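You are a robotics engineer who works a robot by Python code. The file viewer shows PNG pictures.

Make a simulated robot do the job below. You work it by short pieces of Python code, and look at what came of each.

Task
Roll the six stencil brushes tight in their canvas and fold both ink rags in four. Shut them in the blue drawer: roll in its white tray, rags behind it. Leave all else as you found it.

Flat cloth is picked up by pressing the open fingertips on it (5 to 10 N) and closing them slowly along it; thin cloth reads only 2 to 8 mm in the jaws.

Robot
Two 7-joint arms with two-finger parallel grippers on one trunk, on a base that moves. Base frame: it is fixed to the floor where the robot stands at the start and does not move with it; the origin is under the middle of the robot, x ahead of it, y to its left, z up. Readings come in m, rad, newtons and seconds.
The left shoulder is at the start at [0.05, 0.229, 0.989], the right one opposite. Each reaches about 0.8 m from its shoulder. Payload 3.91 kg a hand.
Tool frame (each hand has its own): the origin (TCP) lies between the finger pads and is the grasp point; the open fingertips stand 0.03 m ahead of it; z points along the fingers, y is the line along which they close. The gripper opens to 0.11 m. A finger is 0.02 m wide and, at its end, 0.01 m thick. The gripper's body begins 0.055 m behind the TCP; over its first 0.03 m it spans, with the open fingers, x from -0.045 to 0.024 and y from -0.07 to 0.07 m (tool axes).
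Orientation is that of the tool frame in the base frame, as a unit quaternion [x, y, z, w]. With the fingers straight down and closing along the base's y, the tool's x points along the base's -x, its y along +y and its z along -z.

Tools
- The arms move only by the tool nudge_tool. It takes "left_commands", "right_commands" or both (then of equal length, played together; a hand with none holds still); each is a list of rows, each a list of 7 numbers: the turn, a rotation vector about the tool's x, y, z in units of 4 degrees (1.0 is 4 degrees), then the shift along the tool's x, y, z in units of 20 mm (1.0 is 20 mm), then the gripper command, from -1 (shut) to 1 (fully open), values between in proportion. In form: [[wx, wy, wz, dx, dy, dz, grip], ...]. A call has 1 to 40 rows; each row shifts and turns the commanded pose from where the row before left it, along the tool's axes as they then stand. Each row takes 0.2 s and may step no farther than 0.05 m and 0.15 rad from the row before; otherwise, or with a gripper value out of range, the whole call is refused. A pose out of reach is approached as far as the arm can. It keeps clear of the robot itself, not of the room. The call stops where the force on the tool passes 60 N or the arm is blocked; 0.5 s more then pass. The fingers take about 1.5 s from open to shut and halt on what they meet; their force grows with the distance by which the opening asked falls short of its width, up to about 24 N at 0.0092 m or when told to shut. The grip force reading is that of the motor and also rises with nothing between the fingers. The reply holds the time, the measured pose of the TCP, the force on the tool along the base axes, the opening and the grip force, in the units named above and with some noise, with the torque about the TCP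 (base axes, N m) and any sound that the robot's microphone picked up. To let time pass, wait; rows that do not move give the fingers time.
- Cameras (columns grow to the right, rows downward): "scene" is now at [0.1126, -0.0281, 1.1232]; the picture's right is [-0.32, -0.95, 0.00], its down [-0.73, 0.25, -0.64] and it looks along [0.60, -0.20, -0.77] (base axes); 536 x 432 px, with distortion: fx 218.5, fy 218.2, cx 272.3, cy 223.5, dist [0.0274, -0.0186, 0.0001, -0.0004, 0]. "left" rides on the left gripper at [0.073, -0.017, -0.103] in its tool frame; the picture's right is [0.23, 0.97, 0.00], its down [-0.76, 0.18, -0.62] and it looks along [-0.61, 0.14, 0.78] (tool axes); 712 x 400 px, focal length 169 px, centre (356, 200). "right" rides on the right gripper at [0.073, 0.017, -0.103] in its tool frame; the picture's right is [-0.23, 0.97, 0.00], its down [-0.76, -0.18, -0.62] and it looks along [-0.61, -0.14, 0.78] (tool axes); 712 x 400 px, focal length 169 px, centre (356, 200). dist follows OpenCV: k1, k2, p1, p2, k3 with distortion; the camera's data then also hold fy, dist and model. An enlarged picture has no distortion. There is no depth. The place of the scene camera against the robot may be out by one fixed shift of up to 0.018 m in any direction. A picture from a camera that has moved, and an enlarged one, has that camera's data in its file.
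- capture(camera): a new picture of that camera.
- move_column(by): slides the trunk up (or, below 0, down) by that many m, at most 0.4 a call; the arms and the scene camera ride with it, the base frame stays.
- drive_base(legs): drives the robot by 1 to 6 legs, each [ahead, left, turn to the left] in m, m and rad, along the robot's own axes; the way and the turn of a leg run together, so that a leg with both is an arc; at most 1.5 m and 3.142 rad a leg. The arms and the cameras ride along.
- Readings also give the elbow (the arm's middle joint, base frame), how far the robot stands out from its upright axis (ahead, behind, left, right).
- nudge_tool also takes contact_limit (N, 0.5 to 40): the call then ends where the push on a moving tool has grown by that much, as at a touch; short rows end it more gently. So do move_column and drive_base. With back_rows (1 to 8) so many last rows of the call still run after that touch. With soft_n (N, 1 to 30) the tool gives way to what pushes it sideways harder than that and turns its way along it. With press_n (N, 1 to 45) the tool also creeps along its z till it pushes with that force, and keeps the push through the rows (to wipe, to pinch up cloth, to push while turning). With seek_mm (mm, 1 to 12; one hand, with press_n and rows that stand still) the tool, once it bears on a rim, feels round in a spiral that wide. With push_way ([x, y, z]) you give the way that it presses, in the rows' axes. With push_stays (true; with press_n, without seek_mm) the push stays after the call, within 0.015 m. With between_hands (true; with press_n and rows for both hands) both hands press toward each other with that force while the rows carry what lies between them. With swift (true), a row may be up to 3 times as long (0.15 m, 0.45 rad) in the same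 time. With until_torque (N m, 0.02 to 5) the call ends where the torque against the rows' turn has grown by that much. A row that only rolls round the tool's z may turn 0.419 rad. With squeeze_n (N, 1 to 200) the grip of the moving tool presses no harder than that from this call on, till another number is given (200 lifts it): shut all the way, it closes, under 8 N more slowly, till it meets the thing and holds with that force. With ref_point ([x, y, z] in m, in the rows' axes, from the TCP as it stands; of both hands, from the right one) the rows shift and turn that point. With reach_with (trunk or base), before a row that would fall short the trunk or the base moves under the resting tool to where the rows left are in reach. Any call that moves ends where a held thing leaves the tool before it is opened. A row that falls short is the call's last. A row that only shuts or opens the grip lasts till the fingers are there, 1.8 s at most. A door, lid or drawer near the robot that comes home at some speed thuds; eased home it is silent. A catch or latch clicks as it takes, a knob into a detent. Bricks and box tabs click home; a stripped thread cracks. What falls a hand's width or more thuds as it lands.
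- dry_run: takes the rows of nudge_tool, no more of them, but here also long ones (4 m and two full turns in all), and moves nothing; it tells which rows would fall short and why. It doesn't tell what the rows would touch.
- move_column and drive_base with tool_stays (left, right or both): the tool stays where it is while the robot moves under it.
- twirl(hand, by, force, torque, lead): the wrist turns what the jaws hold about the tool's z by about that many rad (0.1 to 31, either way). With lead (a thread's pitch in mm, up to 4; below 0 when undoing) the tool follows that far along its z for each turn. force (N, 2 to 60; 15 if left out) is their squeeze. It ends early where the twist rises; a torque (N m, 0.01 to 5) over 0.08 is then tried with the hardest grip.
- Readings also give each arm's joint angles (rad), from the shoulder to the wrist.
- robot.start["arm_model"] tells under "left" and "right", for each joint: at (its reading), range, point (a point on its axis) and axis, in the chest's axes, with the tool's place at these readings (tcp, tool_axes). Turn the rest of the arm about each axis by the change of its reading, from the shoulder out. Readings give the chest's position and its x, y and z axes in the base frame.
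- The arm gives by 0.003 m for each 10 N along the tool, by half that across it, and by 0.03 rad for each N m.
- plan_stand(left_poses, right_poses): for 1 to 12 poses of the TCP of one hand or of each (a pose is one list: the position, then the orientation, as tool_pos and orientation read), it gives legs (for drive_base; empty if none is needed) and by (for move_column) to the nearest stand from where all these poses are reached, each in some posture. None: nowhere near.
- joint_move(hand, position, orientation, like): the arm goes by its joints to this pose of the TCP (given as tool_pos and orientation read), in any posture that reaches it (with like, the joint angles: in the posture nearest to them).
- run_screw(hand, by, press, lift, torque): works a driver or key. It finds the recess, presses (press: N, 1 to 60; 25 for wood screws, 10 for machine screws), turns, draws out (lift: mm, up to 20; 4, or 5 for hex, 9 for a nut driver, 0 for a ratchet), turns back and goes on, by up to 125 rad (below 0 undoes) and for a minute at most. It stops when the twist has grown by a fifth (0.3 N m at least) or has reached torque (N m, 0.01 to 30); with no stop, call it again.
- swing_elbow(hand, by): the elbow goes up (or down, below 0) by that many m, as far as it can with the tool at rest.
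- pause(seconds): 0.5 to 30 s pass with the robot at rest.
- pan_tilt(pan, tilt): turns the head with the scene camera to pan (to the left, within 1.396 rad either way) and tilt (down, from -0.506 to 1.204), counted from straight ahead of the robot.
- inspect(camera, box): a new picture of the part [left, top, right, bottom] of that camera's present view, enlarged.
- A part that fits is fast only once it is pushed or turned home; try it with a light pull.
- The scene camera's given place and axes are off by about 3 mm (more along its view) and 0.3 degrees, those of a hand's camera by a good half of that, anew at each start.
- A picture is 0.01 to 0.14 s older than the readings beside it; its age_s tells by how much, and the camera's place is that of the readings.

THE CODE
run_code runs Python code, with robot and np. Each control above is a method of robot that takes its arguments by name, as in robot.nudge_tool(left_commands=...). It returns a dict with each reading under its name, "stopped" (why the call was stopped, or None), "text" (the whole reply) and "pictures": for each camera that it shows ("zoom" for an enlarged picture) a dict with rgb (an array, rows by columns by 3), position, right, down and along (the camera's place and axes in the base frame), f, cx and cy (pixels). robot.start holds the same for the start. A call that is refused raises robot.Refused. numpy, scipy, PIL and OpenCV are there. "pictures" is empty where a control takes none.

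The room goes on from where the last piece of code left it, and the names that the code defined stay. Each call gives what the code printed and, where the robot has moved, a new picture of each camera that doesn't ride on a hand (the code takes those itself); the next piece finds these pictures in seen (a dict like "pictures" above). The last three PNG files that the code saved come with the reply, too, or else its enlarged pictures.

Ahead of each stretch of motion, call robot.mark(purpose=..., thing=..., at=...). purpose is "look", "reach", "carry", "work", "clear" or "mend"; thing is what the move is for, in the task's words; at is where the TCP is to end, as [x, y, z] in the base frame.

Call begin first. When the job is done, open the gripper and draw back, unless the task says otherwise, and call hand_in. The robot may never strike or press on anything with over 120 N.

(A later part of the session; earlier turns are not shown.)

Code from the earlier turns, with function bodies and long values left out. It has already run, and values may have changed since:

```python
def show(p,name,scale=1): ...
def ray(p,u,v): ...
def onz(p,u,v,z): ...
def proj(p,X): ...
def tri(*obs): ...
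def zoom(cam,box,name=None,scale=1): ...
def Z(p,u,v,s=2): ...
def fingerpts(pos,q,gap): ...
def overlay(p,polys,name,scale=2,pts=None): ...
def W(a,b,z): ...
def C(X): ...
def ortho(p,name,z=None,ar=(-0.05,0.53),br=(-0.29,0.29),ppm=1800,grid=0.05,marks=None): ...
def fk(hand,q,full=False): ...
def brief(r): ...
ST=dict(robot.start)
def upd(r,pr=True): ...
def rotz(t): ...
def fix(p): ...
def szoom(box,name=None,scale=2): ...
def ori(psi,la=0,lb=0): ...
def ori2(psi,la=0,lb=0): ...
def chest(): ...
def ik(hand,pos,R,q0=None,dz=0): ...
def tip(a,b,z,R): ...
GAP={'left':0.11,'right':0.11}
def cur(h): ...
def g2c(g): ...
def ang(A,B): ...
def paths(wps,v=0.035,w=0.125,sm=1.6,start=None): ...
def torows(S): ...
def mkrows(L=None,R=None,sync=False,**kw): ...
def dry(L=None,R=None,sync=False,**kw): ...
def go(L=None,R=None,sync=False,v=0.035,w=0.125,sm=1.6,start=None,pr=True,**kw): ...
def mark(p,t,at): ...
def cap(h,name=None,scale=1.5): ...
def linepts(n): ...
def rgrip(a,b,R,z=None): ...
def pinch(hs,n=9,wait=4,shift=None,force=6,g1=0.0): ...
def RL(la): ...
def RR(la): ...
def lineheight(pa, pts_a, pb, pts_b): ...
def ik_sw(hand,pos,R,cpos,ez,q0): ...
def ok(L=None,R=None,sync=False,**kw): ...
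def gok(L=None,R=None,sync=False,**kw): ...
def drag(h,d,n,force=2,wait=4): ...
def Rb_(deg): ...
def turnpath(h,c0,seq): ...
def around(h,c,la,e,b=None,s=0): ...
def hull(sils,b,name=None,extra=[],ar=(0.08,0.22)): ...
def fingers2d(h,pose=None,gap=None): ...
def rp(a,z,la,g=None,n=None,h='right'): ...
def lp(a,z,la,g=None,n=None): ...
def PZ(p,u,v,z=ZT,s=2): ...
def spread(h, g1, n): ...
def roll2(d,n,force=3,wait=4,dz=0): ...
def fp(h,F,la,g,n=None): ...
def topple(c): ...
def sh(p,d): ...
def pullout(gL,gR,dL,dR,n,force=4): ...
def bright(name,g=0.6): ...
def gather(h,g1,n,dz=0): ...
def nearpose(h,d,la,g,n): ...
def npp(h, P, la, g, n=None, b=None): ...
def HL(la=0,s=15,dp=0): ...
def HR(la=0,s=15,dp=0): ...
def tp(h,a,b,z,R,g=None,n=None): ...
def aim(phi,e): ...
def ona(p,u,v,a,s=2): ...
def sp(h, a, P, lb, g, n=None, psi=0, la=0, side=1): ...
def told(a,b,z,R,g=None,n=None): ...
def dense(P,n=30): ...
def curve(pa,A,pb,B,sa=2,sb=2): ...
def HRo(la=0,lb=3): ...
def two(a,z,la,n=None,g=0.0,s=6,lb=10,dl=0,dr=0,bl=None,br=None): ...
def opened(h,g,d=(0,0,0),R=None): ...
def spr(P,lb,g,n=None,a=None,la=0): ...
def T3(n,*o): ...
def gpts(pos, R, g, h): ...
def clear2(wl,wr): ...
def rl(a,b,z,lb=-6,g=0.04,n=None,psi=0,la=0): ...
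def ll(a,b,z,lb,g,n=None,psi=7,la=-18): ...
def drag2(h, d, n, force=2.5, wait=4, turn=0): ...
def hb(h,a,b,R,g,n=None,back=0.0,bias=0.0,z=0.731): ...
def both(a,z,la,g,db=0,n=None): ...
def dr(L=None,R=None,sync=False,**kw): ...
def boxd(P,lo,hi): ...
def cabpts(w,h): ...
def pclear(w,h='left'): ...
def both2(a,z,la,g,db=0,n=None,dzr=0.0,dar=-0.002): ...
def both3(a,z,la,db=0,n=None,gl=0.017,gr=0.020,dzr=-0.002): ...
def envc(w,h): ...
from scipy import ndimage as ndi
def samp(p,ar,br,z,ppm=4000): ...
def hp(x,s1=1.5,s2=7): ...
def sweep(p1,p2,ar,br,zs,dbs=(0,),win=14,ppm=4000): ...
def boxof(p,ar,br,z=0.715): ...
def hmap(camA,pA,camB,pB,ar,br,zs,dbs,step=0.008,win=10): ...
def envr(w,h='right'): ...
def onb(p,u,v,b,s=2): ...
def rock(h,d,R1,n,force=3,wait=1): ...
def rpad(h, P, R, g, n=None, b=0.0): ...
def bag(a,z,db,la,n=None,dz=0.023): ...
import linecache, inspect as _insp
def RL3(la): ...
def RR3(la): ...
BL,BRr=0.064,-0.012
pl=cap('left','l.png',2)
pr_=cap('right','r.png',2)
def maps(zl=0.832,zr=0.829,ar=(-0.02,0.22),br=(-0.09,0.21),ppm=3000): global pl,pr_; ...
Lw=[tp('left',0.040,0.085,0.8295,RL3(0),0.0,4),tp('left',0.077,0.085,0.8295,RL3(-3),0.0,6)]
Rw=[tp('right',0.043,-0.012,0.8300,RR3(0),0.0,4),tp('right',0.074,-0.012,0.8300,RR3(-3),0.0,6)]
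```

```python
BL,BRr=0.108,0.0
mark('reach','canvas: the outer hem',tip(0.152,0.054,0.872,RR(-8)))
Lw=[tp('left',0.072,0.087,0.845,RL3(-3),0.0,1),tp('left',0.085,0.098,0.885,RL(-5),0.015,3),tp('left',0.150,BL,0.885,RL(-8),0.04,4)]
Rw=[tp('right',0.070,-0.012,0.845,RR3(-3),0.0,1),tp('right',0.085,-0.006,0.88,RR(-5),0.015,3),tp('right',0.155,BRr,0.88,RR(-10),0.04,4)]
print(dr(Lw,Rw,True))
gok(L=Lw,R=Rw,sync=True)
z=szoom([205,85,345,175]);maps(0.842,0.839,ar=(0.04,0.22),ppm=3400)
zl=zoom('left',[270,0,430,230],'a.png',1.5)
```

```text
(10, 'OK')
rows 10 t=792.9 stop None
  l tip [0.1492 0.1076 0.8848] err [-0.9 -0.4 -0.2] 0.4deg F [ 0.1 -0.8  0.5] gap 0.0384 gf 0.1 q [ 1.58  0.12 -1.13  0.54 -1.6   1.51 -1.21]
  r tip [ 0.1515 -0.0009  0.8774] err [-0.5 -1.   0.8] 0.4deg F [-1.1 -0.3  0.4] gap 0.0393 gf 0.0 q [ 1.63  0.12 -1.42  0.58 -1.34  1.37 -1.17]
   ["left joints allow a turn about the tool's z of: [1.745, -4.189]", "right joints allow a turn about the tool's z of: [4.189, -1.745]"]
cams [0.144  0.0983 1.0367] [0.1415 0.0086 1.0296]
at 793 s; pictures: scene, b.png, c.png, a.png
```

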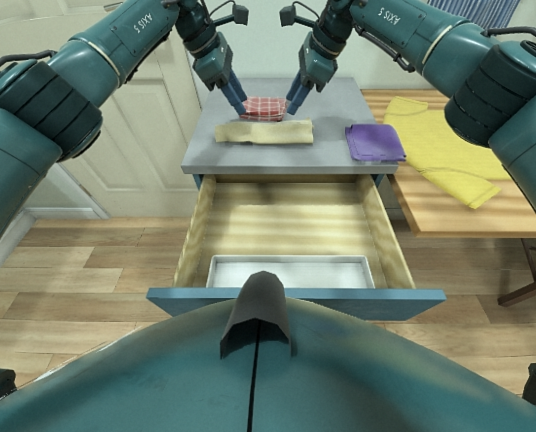

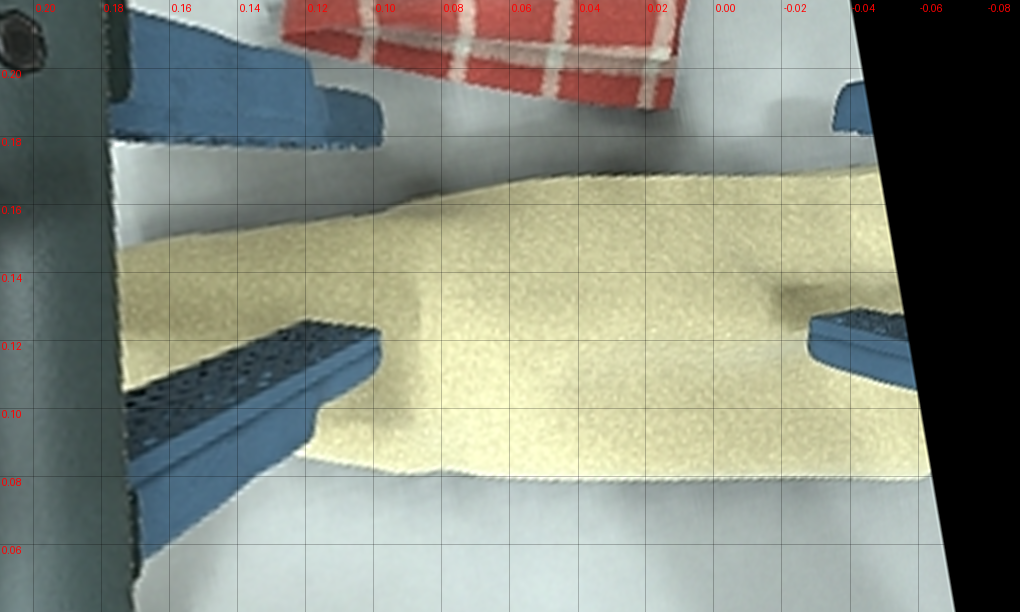

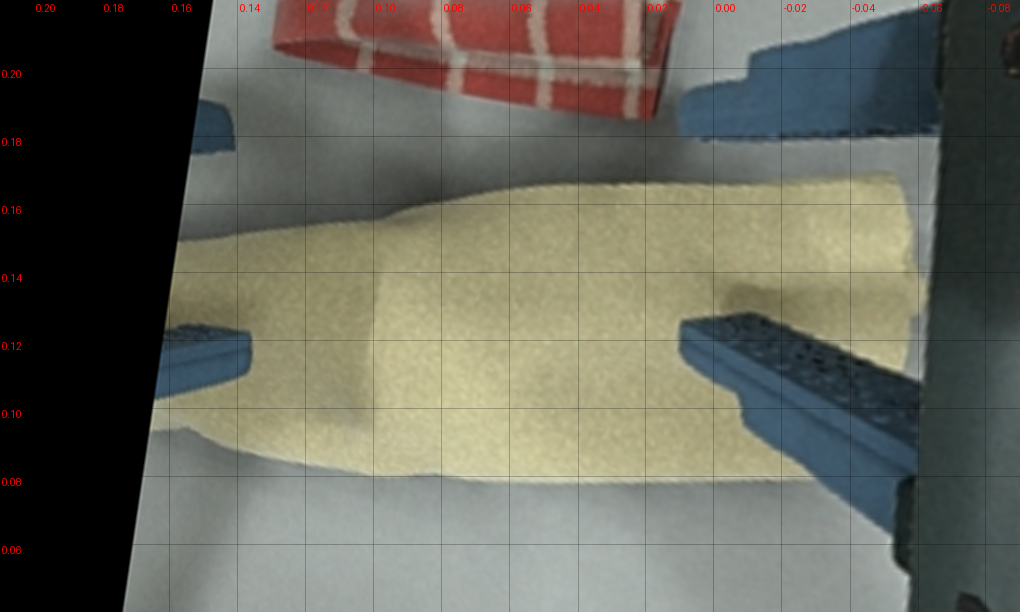

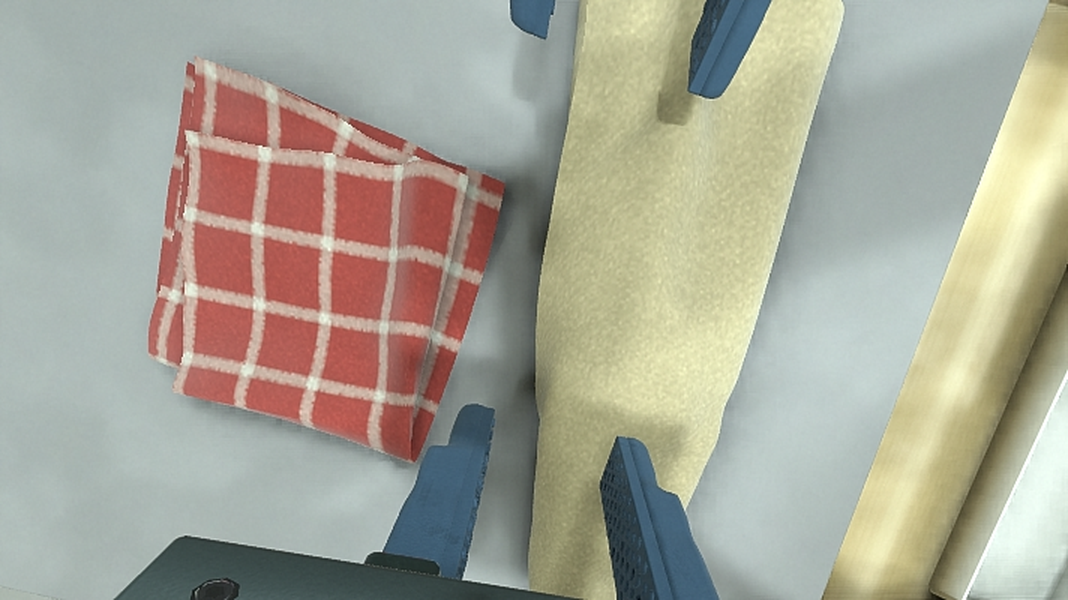

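```python
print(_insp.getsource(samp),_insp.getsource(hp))
def zview(h,ar,br,z=0.835):
    p=cap(h);bx=boxof(p,ar,br,z);bx=[max(bx[0],0),max(bx[1],0),min(bx[2],712),min(bx[3],400)]
    return zoom(h,bx)
def hmap(p1,p2,ar,br,zs=np.arange(0.815,0.875,0.001),das=np.arange(-0.006,0.0011,0.0005),db=0.005,dz=-0.0035,win=10,ppm=3000):
    best=None
    A=[hp(samp(p1,ar,br,z,ppm)[0]) for z in zs];f=lambda x:ndi.gaussian_filter(x,win);AA=[f(a*a) for a in A]
    for da in das:
        V=[]
        for a,aa_,z in zip(A,AA,zs):
            b=hp(samp(p2,(ar[0]+da,ar[1]+da+1e-9),(br[0]+db,br[1]+db+1e-9),z+dz,ppm)[0])[:a.shape[0],:a.shape[1]]
            V.append(f(a*b)/np.sqrt(aa_*f(b*b)+1e-12))
        V=np.array(V);sc=np.percentile(V.max(0),60)
        if best is None or sc>best[0]: best=(sc,da,V)
    _,aa,bb=samp(p1,ar,br,zs[0],ppm)
    return best+(aa,bb,zs)
AR,BR_=(0.07,0.20),(-0.02,0.11)
p1=zview('left',AR,BR_);p2=zview('right',AR,BR_)
sc,da,V,aa,bb,zs=hmap(p1,p2,AR,BR_);print(sc,da)
def prof(V,aa,bb,zs,As,Bs):
    print('a\\b  ',' '.join('%9.3f'%b for b in Bs))
    for a in As:
        i=np.argmin(abs(aa-a));s=''
        for b in Bs:
            j=np.argmin(abs(bb-b));k=V[:,i,j].argmax();s+=' %.3f(%d)'%(zs[k],10*V[k,i,j])+' '
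        print('%.3f'%a,s)
prof(V,aa,bb,zs,np.arange(0.196,0.07,-0.006),np.arange(0.095,-0.016,-0.015))
z=szoom([205,85,345,175],'s.png')
```

```text
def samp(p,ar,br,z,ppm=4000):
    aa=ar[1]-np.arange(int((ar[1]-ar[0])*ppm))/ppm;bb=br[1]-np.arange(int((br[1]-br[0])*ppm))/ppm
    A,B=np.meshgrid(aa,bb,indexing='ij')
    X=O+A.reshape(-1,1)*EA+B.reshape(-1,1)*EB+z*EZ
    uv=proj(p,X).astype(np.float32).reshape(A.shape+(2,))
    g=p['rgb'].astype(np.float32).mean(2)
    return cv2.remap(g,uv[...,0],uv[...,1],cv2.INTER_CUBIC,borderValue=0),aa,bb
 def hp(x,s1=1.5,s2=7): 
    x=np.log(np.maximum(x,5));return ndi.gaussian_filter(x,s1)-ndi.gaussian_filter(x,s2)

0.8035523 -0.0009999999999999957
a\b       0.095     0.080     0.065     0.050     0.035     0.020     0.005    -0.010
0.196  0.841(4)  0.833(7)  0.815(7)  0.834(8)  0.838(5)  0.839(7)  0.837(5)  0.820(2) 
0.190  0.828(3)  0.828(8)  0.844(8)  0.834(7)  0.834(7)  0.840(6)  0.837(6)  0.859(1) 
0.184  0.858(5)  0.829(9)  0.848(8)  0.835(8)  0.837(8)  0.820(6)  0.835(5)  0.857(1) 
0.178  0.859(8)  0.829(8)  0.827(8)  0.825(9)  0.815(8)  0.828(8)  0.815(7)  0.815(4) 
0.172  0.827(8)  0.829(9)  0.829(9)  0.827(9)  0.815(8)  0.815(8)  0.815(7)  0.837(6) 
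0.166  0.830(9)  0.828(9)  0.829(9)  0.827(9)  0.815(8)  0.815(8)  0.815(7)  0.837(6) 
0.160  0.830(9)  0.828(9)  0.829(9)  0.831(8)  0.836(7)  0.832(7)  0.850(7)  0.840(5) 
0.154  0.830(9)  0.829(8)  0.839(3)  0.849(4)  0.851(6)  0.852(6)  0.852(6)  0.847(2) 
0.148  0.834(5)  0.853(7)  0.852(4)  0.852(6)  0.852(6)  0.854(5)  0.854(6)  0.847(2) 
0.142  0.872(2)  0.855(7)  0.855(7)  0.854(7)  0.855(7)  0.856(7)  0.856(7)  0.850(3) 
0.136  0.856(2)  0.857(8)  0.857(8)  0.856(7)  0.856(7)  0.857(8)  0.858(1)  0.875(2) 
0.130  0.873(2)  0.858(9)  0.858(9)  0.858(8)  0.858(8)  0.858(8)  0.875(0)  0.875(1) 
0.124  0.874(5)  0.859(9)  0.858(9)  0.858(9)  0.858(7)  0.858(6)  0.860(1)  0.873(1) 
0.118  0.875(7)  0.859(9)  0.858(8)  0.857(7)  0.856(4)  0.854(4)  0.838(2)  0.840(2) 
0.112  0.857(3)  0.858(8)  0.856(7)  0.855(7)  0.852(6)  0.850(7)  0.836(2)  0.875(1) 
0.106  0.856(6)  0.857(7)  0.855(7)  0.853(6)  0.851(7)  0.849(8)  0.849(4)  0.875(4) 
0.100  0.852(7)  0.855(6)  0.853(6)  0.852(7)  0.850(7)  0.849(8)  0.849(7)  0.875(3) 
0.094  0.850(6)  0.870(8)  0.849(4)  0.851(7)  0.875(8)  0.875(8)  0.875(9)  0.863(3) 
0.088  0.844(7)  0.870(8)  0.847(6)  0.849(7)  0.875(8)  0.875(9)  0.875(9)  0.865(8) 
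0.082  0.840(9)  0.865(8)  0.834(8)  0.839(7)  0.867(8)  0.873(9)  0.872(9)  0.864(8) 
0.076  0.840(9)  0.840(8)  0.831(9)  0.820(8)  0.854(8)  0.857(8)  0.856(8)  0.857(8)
at 793 s; pictures: s.png
```

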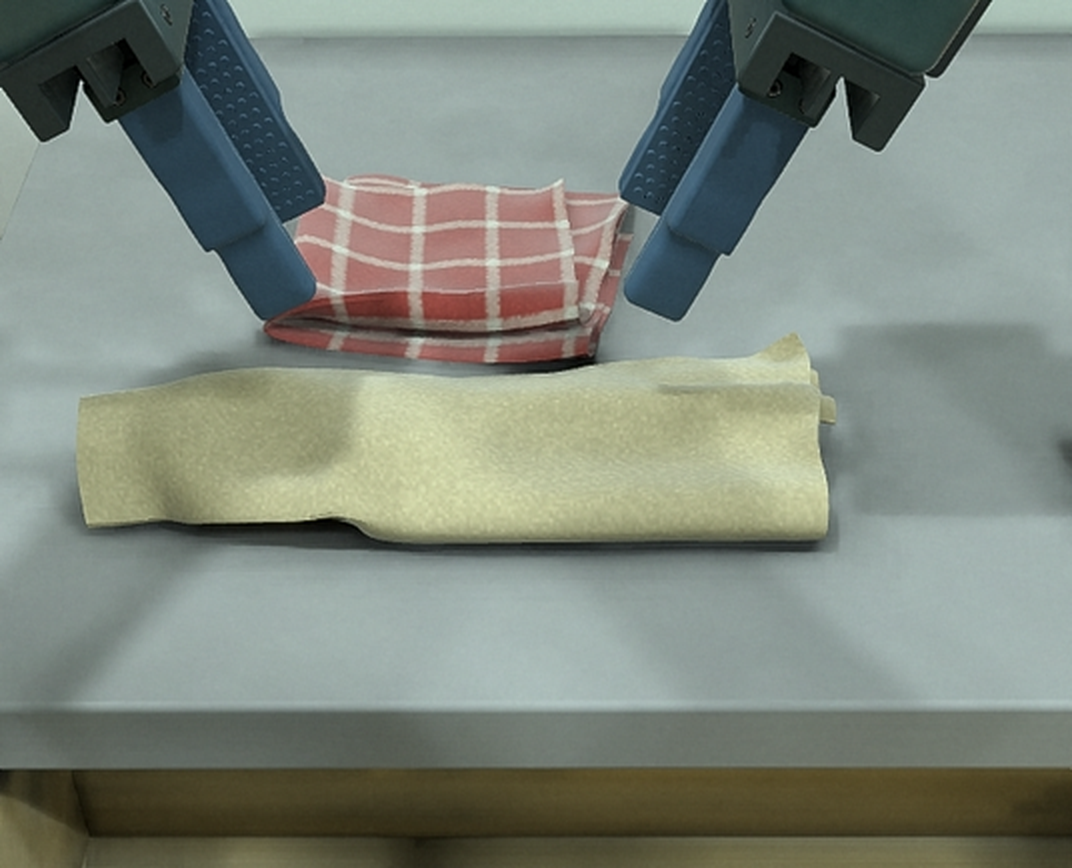

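```python
print({k:v for k,v in ST.items() if 'stands' in k or 'robot x' in k or 'trunk' in k});print(C(ST['chest position']))
for h,b,f in (('right',-0.04,RR3),('right',-0.005,RR3),('left',0.105,RL3),('left',0.14,RL3)):
    for la in (-5,0,5,10):
        s=''
        for a in (0.14,0.15,0.16):
            w=[told(a,b,0.843,f(la),0.03,5)]
            s+=' '+(dr(R=w) if h=='right' else dr(L=w))[1][:2]
        print(h,b,la,s)
zr=zoom('right',[330,170,420,230],'r.png',1.5);z=szoom([295,112,325,140],'s.png')
```

```text
{'trunk travel left (down, up)': [-0.234, 0.269], 'robot x, y, heading': [-0.0187, 0.0899, -0.411], 'stands out': [0.72, 0.3, 0.32, 0.31]}
[-0.519   0.039   1.0117]
right -0.04 -5  OK OK OK
right -0.04 0  OK ri ri
right -0.04 5  ri ri ri
right -0.04 10  ri ri ri
right -0.005 -5  OK OK ri
right -0.005 0  OK ri ri
right -0.005 5  ri ri ri
right -0.005 10  ri ri ri
left 0.105 -5  OK OK le
left 0.105 0  OK le le
left 0.105 5  le le le
left 0.105 10  le le le
left 0.14 -5  OK OK OK
left 0.14 0  OK le le
left 0.14 5  le le le
left 0.14 10  le le le
at 793 s; pictures: scene, r.png, s.png
```

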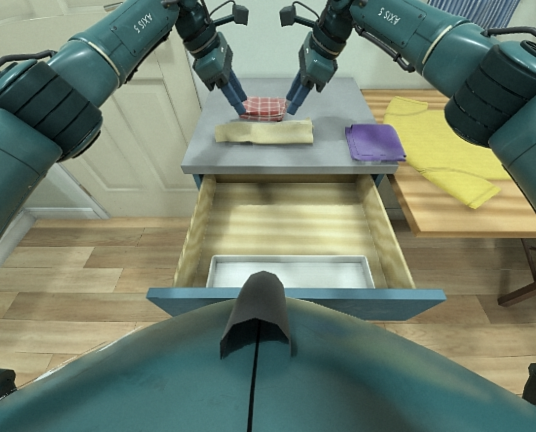

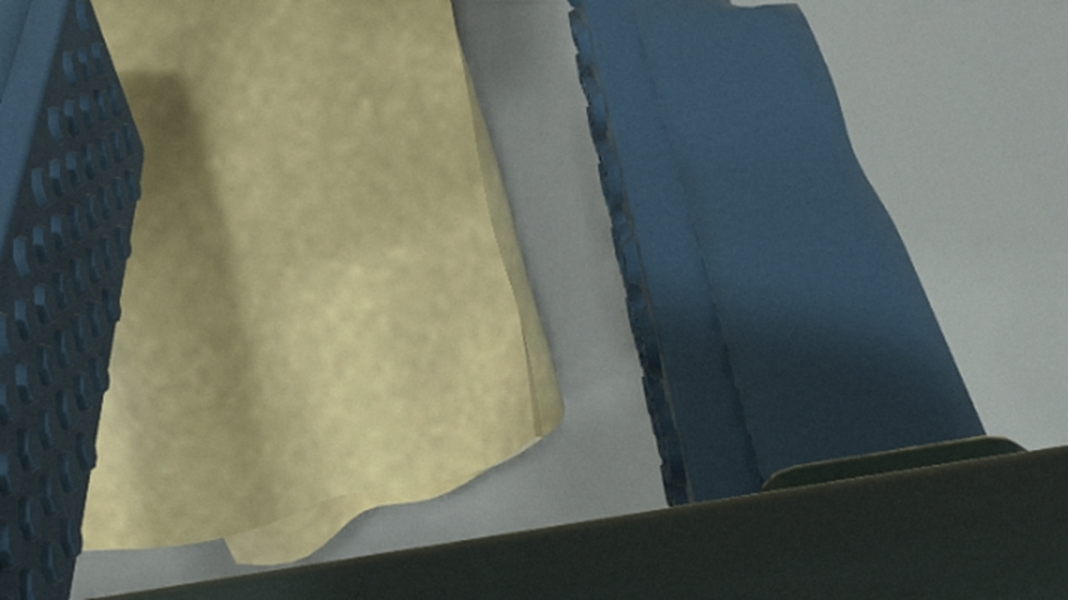

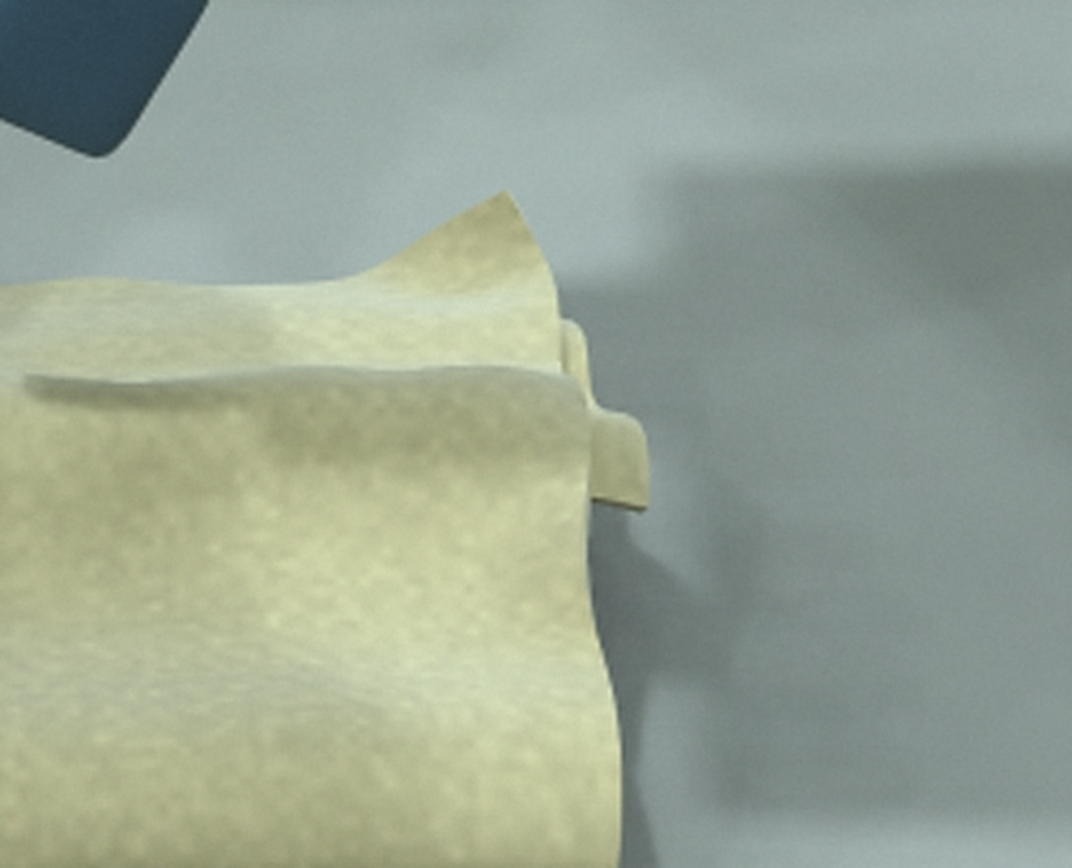

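```python
T3('outer corner',Z(z,505,192),Z(zr,540,436,1.5));T3('inner corner',Z(z,645,510),Z(zr,237,563,1.5))
def raypl(p,u,v,s,p2,uv2,s2):
    # height of a point of a line that runs along b: match a in both views
    out=[]
    for zz in np.arange(0.825,0.87,0.001):
        A=PZ(p,u,v,zz,s)+np.array([-0.003,0,0]);B=PZ(p2,*uv2,zz-0.0035,s2);out.append((abs(A[0]-B[0]),zz,A.round(4),B.round(4)))
    return min(out,key=lambda x:x[0])[1:]
print(raypl(z,370,270,2,zr,(523,320),1.5));print(raypl(z,100,280,2,zr,(490,200),1.5));print(raypl(z,505,192,2,zr,(540,436),1.5))
print('rear fold',PZ(zr,562,410,0.83,1.5),PZ(zr,510,240,0.83,1.5),'inner hem corner',PZ(zr,237,563,0.842,1.5))
```

```text
outer corner [ 0.166  -0.0553  0.8459] [0.0029, 0.0029]
inner corner [ 0.1281 -0.0667  0.8342] [0.003, 0.003]
(np.float64(0.836), array([ 0.1684, -0.0463,  0.836 ]), array([ 0.1682, -0.0418,  0.8325]))
(np.float64(0.836), array([ 0.1664, -0.0189,  0.836 ]), array([ 0.167 , -0.0266,  0.8325]))
(np.float64(0.845), array([ 0.1665, -0.0586,  0.845 ]), array([ 0.1664, -0.0536,  0.8415]))
rear fold [ 0.1713 -0.0548  0.83  ] [ 0.1688 -0.0324  0.83  ] inner hem corner [ 0.1286 -0.0606  0.842 ]
at 793 s; pictures: none, as the robot has not moved
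```

```python
Rc=ori2(90,-8,-10)
mark('reach','canvas: corner of the outer flap',tip(0.161,-0.047,0.832,Rc))
Rw=[told(0.158,-0.038,0.862,ori2(90,-9,-14),0.028,3),told(0.1615,-0.047,0.845,Rc,0.024,2),told(0.1615,-0.047,0.8315,Rc,0.024,3)]
print(dr(R=Rw));gok(R=Rw)
zr=zoom('right',[300,110,420,220],'r.png',1.5);z=szoom([290,105,330,143],'s.png');zl=zoom('left',[270,0,430,130],'l.png',1.5)
```

```text
(10, 'OK')
rows 10 t=795.2 stop None
  r tip [ 0.1608 -0.0465  0.8362] err [-0.8  0.6  4.7] 0.3deg F [-1.3 -0.7  8.3] gap 0.0241 gf 0.0 q [ 1.63 -0.04 -1.55  0.26 -1.45  1.45 -1.28]
   ["right joints allow a turn about the tool's z of: [4.363, -1.745]"]
at 795 s; pictures: scene, r.png, s.png, l.png
```

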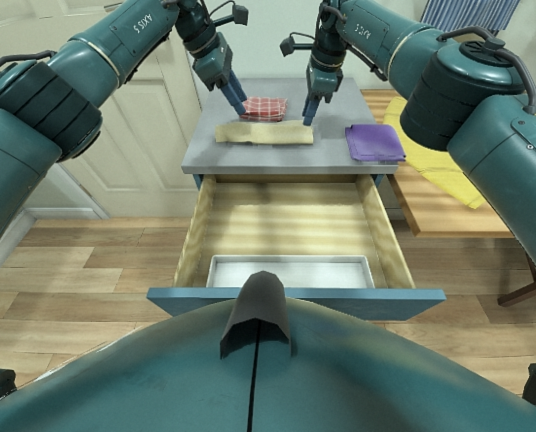

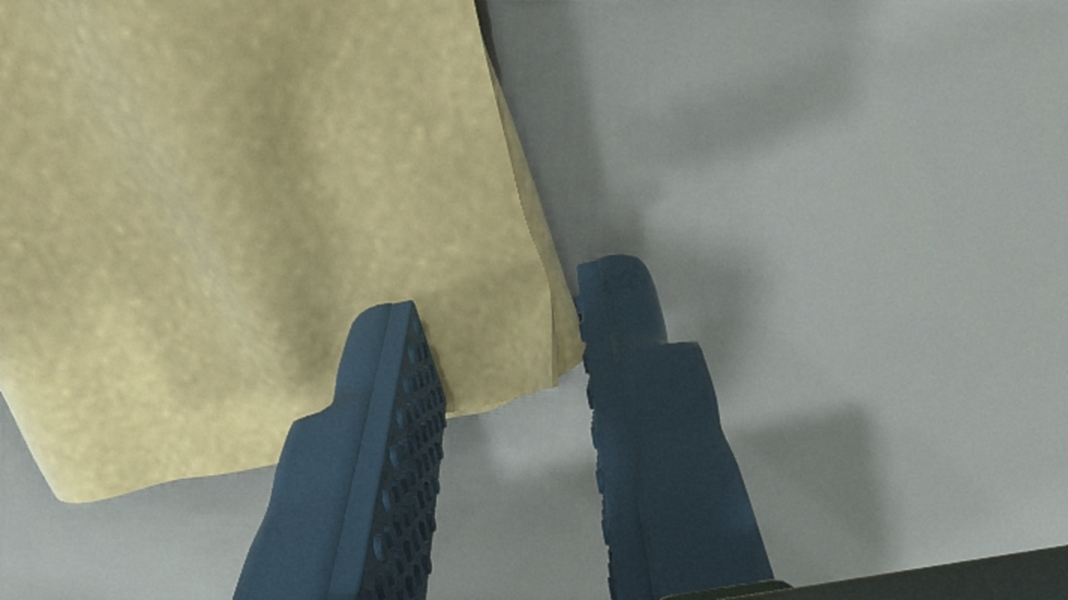

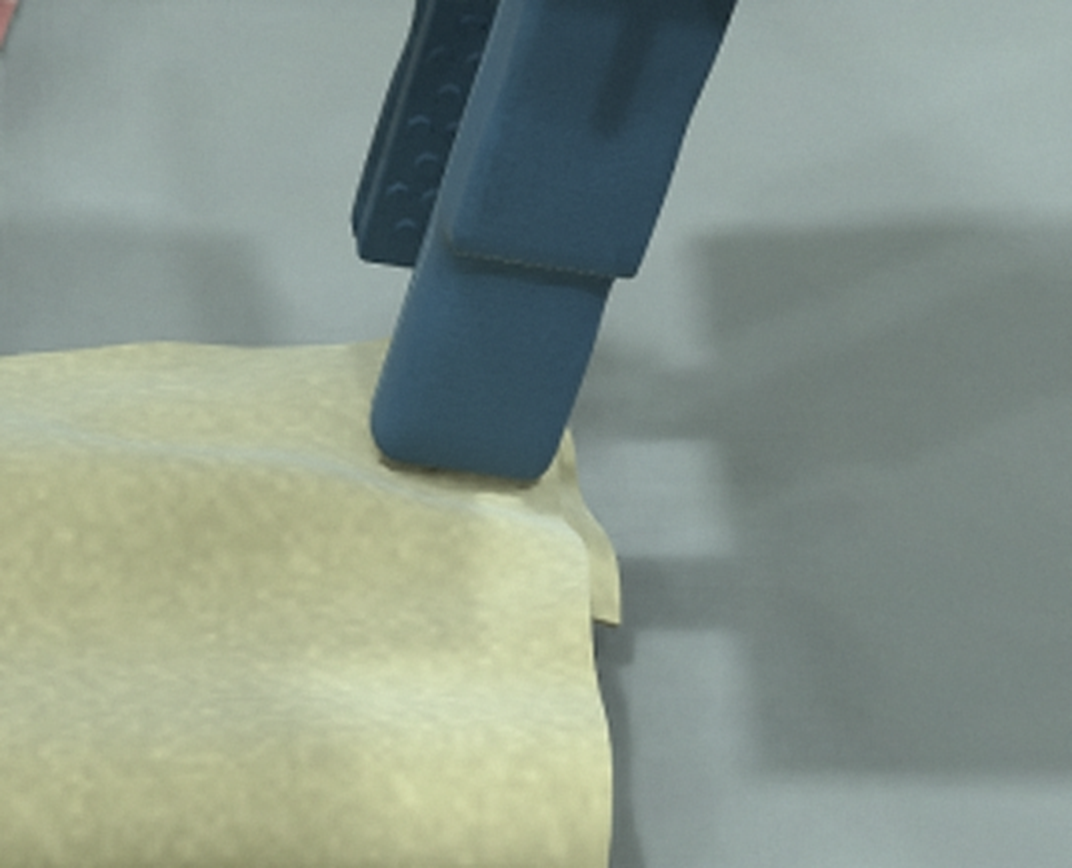

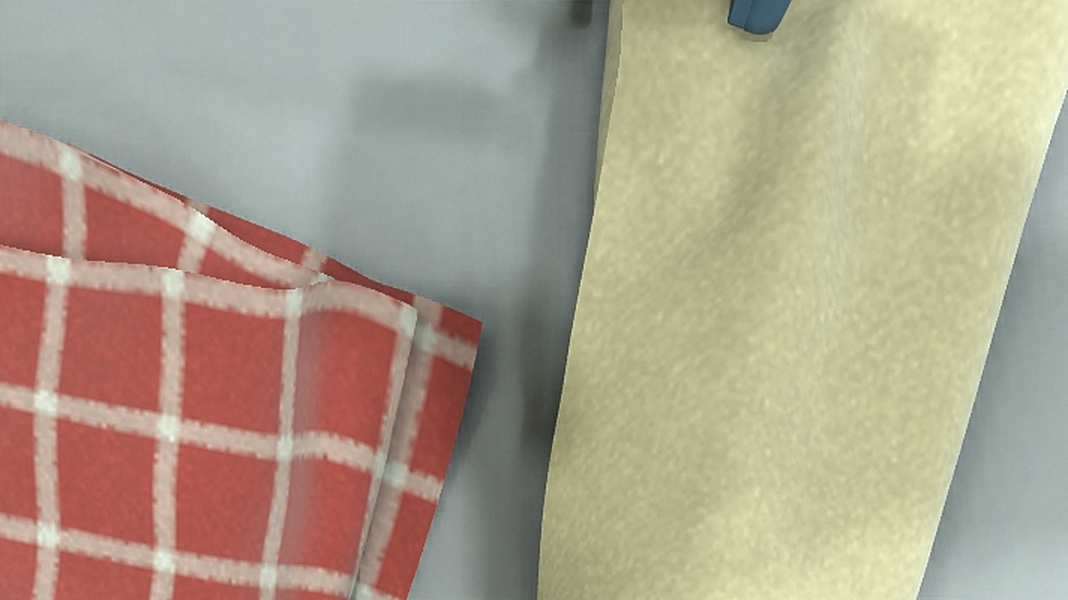

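```python
print(C(zr['position']))
for n,(u,v) in {'corner':(557,385),'hem1':(551,290),'hem2':(520,200),'edge at near':(450,417),'front corner':(65,500),'far tip L':(578,265),'far tip R':(585,345),'near tip L':(412,302)}.items():
    print(n,[PZ(zr,u,v,zz,1.5)[:2].round(4).tolist() for zz in (0.830,0.836,0.842)])
print([PZ(z,u,v,0.835).round(4) for u,v in [(160,343),(380,342),(620,622)]])
```

```text
[0.1577 0.0027 0.9813]
corner [[0.1665, -0.0583], [0.1661, -0.0558], [0.1658, -0.0534]]
hem1 [[0.169, -0.0415], [0.1686, -0.0397], [0.1681, -0.038]]
hem2 [[0.1673, -0.026], [0.1669, -0.0249], [0.1665, -0.0237]]
edge at near [[0.1468, -0.0591], [0.1472, -0.0566], [0.1477, -0.0542]]
front corner [[0.0772, -0.056], [0.0804, -0.0537], [0.0836, -0.0514]]
far tip L [[0.1743, -0.0385], [0.1736, -0.0369], [0.173, -0.0353]]
far tip R [[0.1727, -0.0524], [0.1721, -0.0502], [0.1715, -0.048]]
near tip L [[0.1461, -0.0375], [0.1466, -0.0359], [0.147, -0.0343]]
[array([ 0.1726, -0.0197,  0.835 ]), array([ 0.1729, -0.0454,  0.835 ]), array([ 0.1137, -0.0668,  0.835 ])]
at 795 s; pictures: none, as the robot has not moved
```

```python
Rc=ori2(90,-11,-12)
Rw=[told(0.1615,-0.048,0.8395,ori2(90,-9,-11),0.022,1),told(0.1650,-0.0505,0.8385,Rc,0.019,2)]
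print(dr(R=Rw+[told(0.1650,-0.0505,0.8275,Rc,0.019,3)]))
gok(R=Rw,sm=1,pr=False)
go(R=[told(0.1650,-0.0505,0.8275,Rc,0.019,4)],sm=0,contact_limit=2.5);GAP['right']=0.019
zr=zoom('right',[300,110,420,220],'r.png',1.5);z=szoom([290,105,330,143],'s.png')
```

```text
(8, 'OK')
rows 4 t=797.6 stop stopped in row 3 (right hand): the force on the tool changed by as much as was asked; the commanded pose now lies on the row's line, as far along as the tool got
  r tip [ 0.1658 -0.0493  0.8372] err [1.  1.2 9.7] 0.3deg F [-1.9 -0.2  3. ] gap 0.0183 gf 0.4 q [ 1.62  0.08 -1.54  0.47 -1.45  1.38 -1.2 ]
   ["right joints allow a turn about the tool's z of: [4.189, -1.745]", "stopped in row 3 (right hand): the force on the tool changed by as much as was asked; the commanded pose now lies on the row's line, as far along as the tool got"]
at 798 s; pictures: scene, r.png, s.png
```

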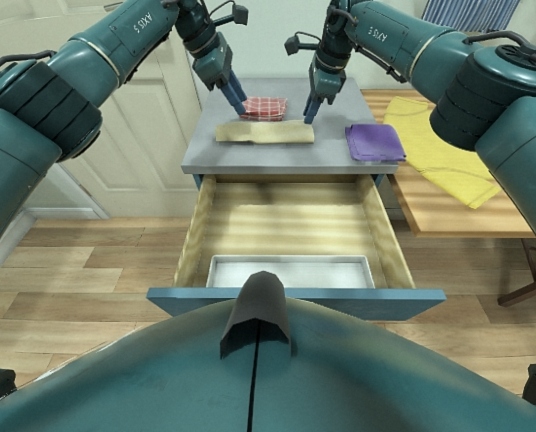

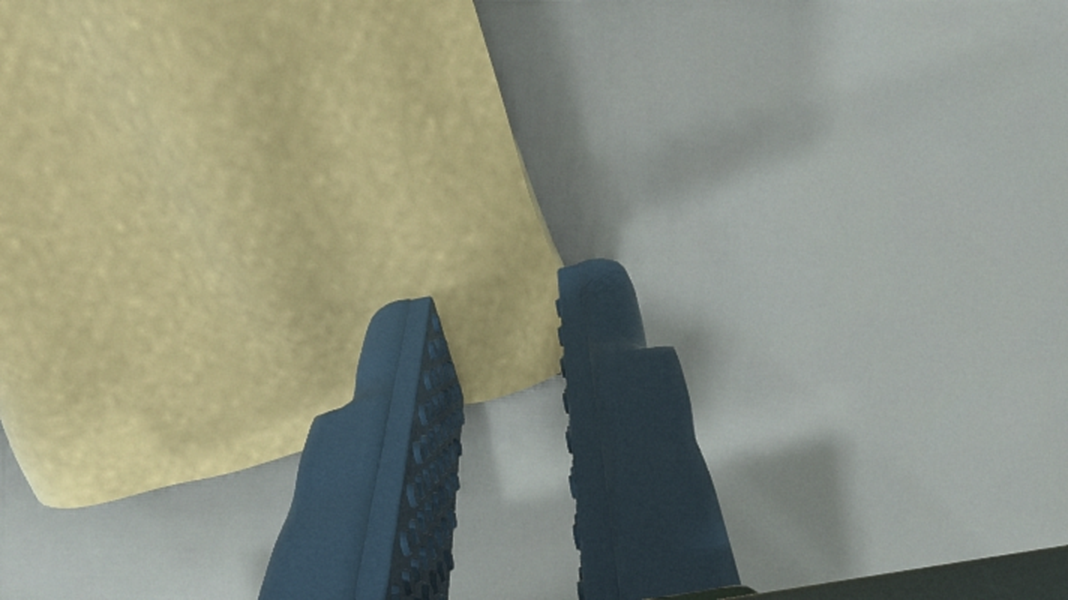

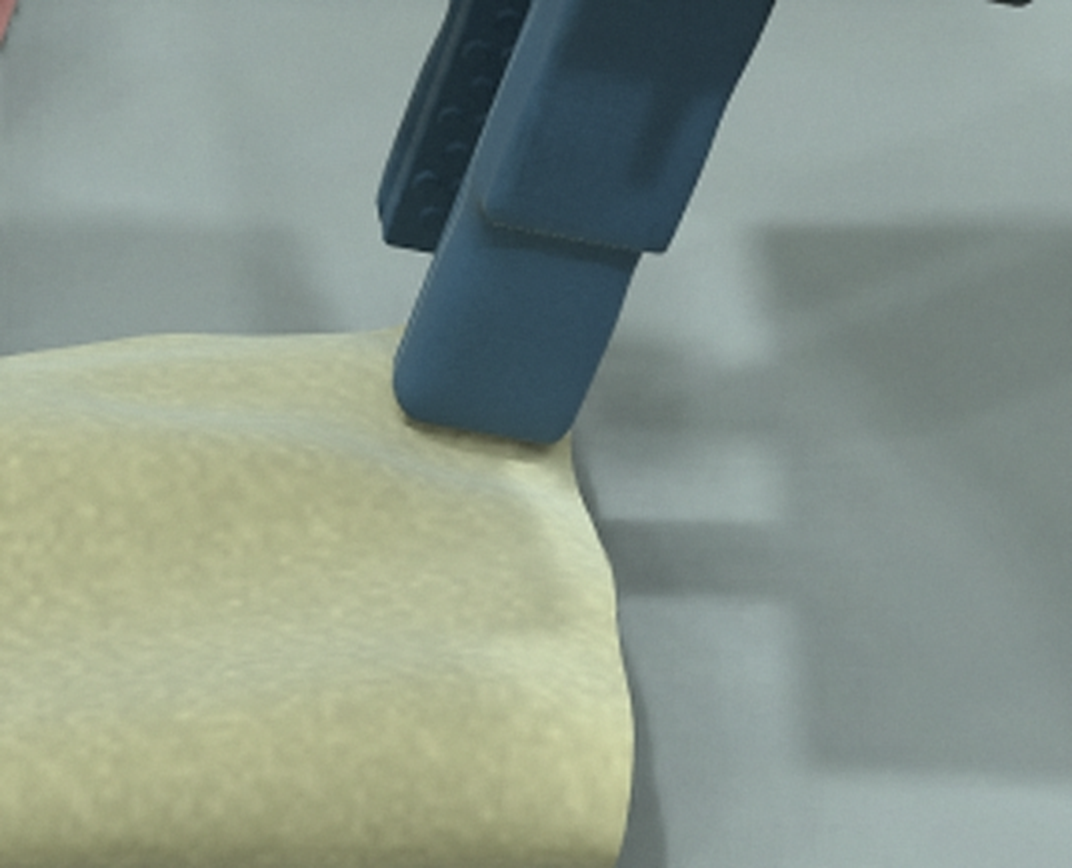

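```python
zr=zoom('right',[345,145,385,190],'r.png',1.5);bright('r.png',0.65);zl=zoom('left',[330,0,400,50],'l.png',1.5)
```

```text
at 798 s; pictures: r.png, l.png
```

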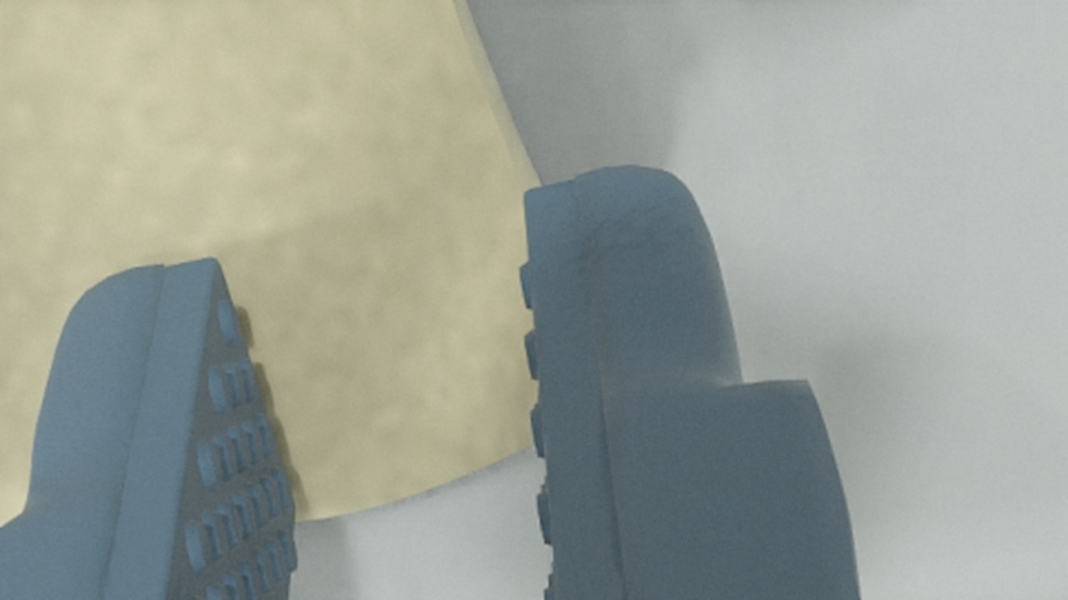

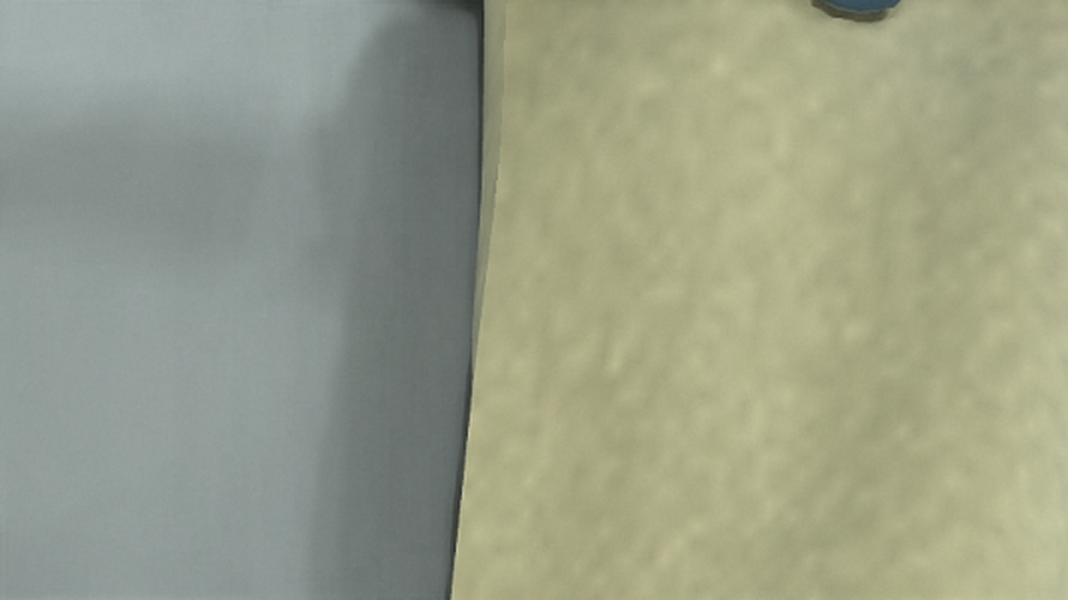

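```python
pl=cap('left','l.png',2);pr_=cap('right','r.png',2)
print(C(pl['position']),C(pr_['position']))
print(robot.start['text'][:1500])
```

```text
[0.1439 0.099  1.0367] [ 0.155  -0.0059  0.9833]
time_s: 0.0
left_tool_pos: [0.492, -0.0045, 0.8651]
left_orientation: [0.0, 1.0, -0.004, 0.0]
left_wrist_force: [0.0, 0.0, 0.0]
left_torque: [0.0, 0.0, 0.0]
left_finger_gap: 0.11
left_gripper_force: 0.0
left_joint angles: [1.557, 0.157, -1.333, 1.337, -1.639, 1.789, -1.97]
left_elbow: [0.3589, 0.259, 0.9899]
right_tool_pos: [0.429, -0.3916, 0.9235]
right_orientation: [-0.002, 1.0, 0.0, 0.0]
right_wrist_force: [0.0, 0.0, 0.0]
right_torque: [0.0, 0.0, 0.0]
right_finger_gap: 0.11
right_gripper_force: 0.0
right_joint angles: [2.112, 1.213, -1.852, 1.709, -1.356, 1.772, -2.653]
right_elbow: [0.1609, -0.513, 1.0498]
trunk travel left (down, up): [-0.209, 0.294]
robot x, y, heading: [0.0007, 0.002, 0.001]
stands out: [0.54, 0.3, 0.32, 0.58]
chest position: [-0.0001, 0.0001, 0.9894]
chest axes: [[1.0, 0.0, 0.0], [0.0, 1.0, 0.0], [0.0, 0.0, 1.0]]
head pan, tilt: [-0.325, 0.883]
at 798 s; pictures: l.png, r.png
```

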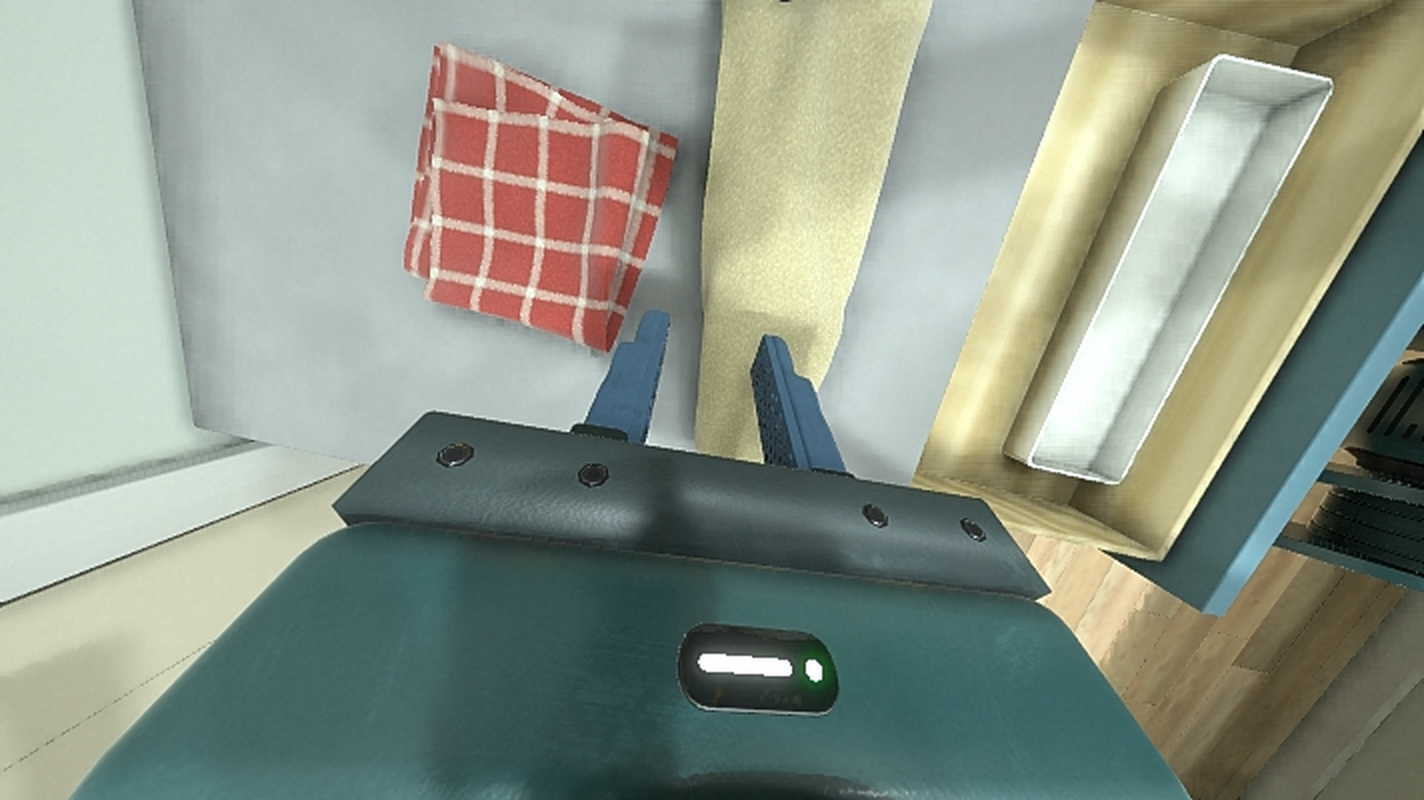

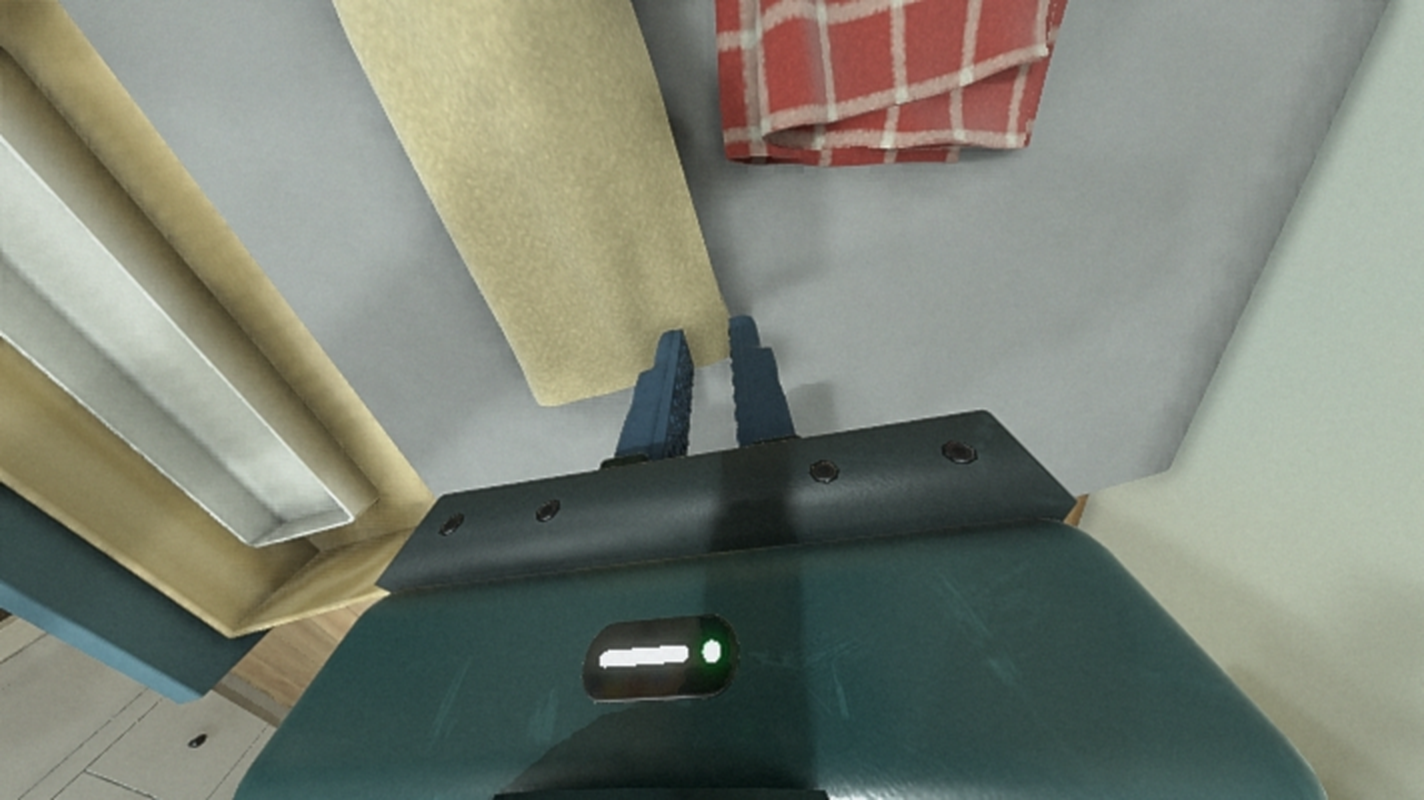

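```python
def vcam(h,tp_,R,pnow):
    p,Rm=cur(h);T=R@Rm.T;q=tip(*tp_,R)
    d=dict(pnow);d['position']=q+T@(np.array(pnow['position'])-p)
    for k in('right','down','along'): d[k]=T@np.array(pnow[k])
    return d
cL=vcam('left',(0.043,0.1109,0.9),RL(0),pl);cR=vcam('right',(0.0407,0.0021,0.8815),RR(0),pr_)
print(C(cL['position']),C(cR['position']))
T3('ring screw R',Z(cL,1326,264),Z(cR,112,521+0))
T3('ring screw L',Z(cL,1199,477),Z(cR,95,297))
T3('notch L',Z(cL,1200,392),Z(cR,190,372))
T3('notch R',Z(cL,1232,345),Z(cR,212,425))
T3('tray corner',Z(cL,947,432),Z(cR,382,210))
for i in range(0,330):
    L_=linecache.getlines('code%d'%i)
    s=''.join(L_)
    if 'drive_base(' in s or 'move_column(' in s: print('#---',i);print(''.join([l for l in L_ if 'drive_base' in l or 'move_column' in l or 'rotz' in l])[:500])
```

```text
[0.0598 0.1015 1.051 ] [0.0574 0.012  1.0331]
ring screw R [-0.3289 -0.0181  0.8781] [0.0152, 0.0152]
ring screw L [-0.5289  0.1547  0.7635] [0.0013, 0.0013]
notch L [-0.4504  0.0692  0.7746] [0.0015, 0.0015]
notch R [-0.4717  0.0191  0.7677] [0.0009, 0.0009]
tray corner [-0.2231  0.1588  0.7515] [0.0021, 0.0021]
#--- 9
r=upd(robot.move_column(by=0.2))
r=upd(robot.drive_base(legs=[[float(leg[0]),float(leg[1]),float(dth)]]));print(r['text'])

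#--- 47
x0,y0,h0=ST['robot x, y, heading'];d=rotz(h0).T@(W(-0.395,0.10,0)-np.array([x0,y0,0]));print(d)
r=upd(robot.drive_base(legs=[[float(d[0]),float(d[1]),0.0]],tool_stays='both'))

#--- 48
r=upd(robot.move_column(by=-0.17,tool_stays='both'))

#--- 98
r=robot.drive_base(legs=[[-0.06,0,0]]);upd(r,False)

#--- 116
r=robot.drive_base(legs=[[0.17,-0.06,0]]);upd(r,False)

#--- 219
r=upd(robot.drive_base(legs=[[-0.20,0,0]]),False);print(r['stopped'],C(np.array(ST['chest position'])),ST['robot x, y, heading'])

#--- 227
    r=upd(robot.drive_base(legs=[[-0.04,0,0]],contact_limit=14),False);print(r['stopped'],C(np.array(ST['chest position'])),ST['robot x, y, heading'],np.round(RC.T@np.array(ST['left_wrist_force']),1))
at 798 s; pictures: none, as the robot has not moved
```

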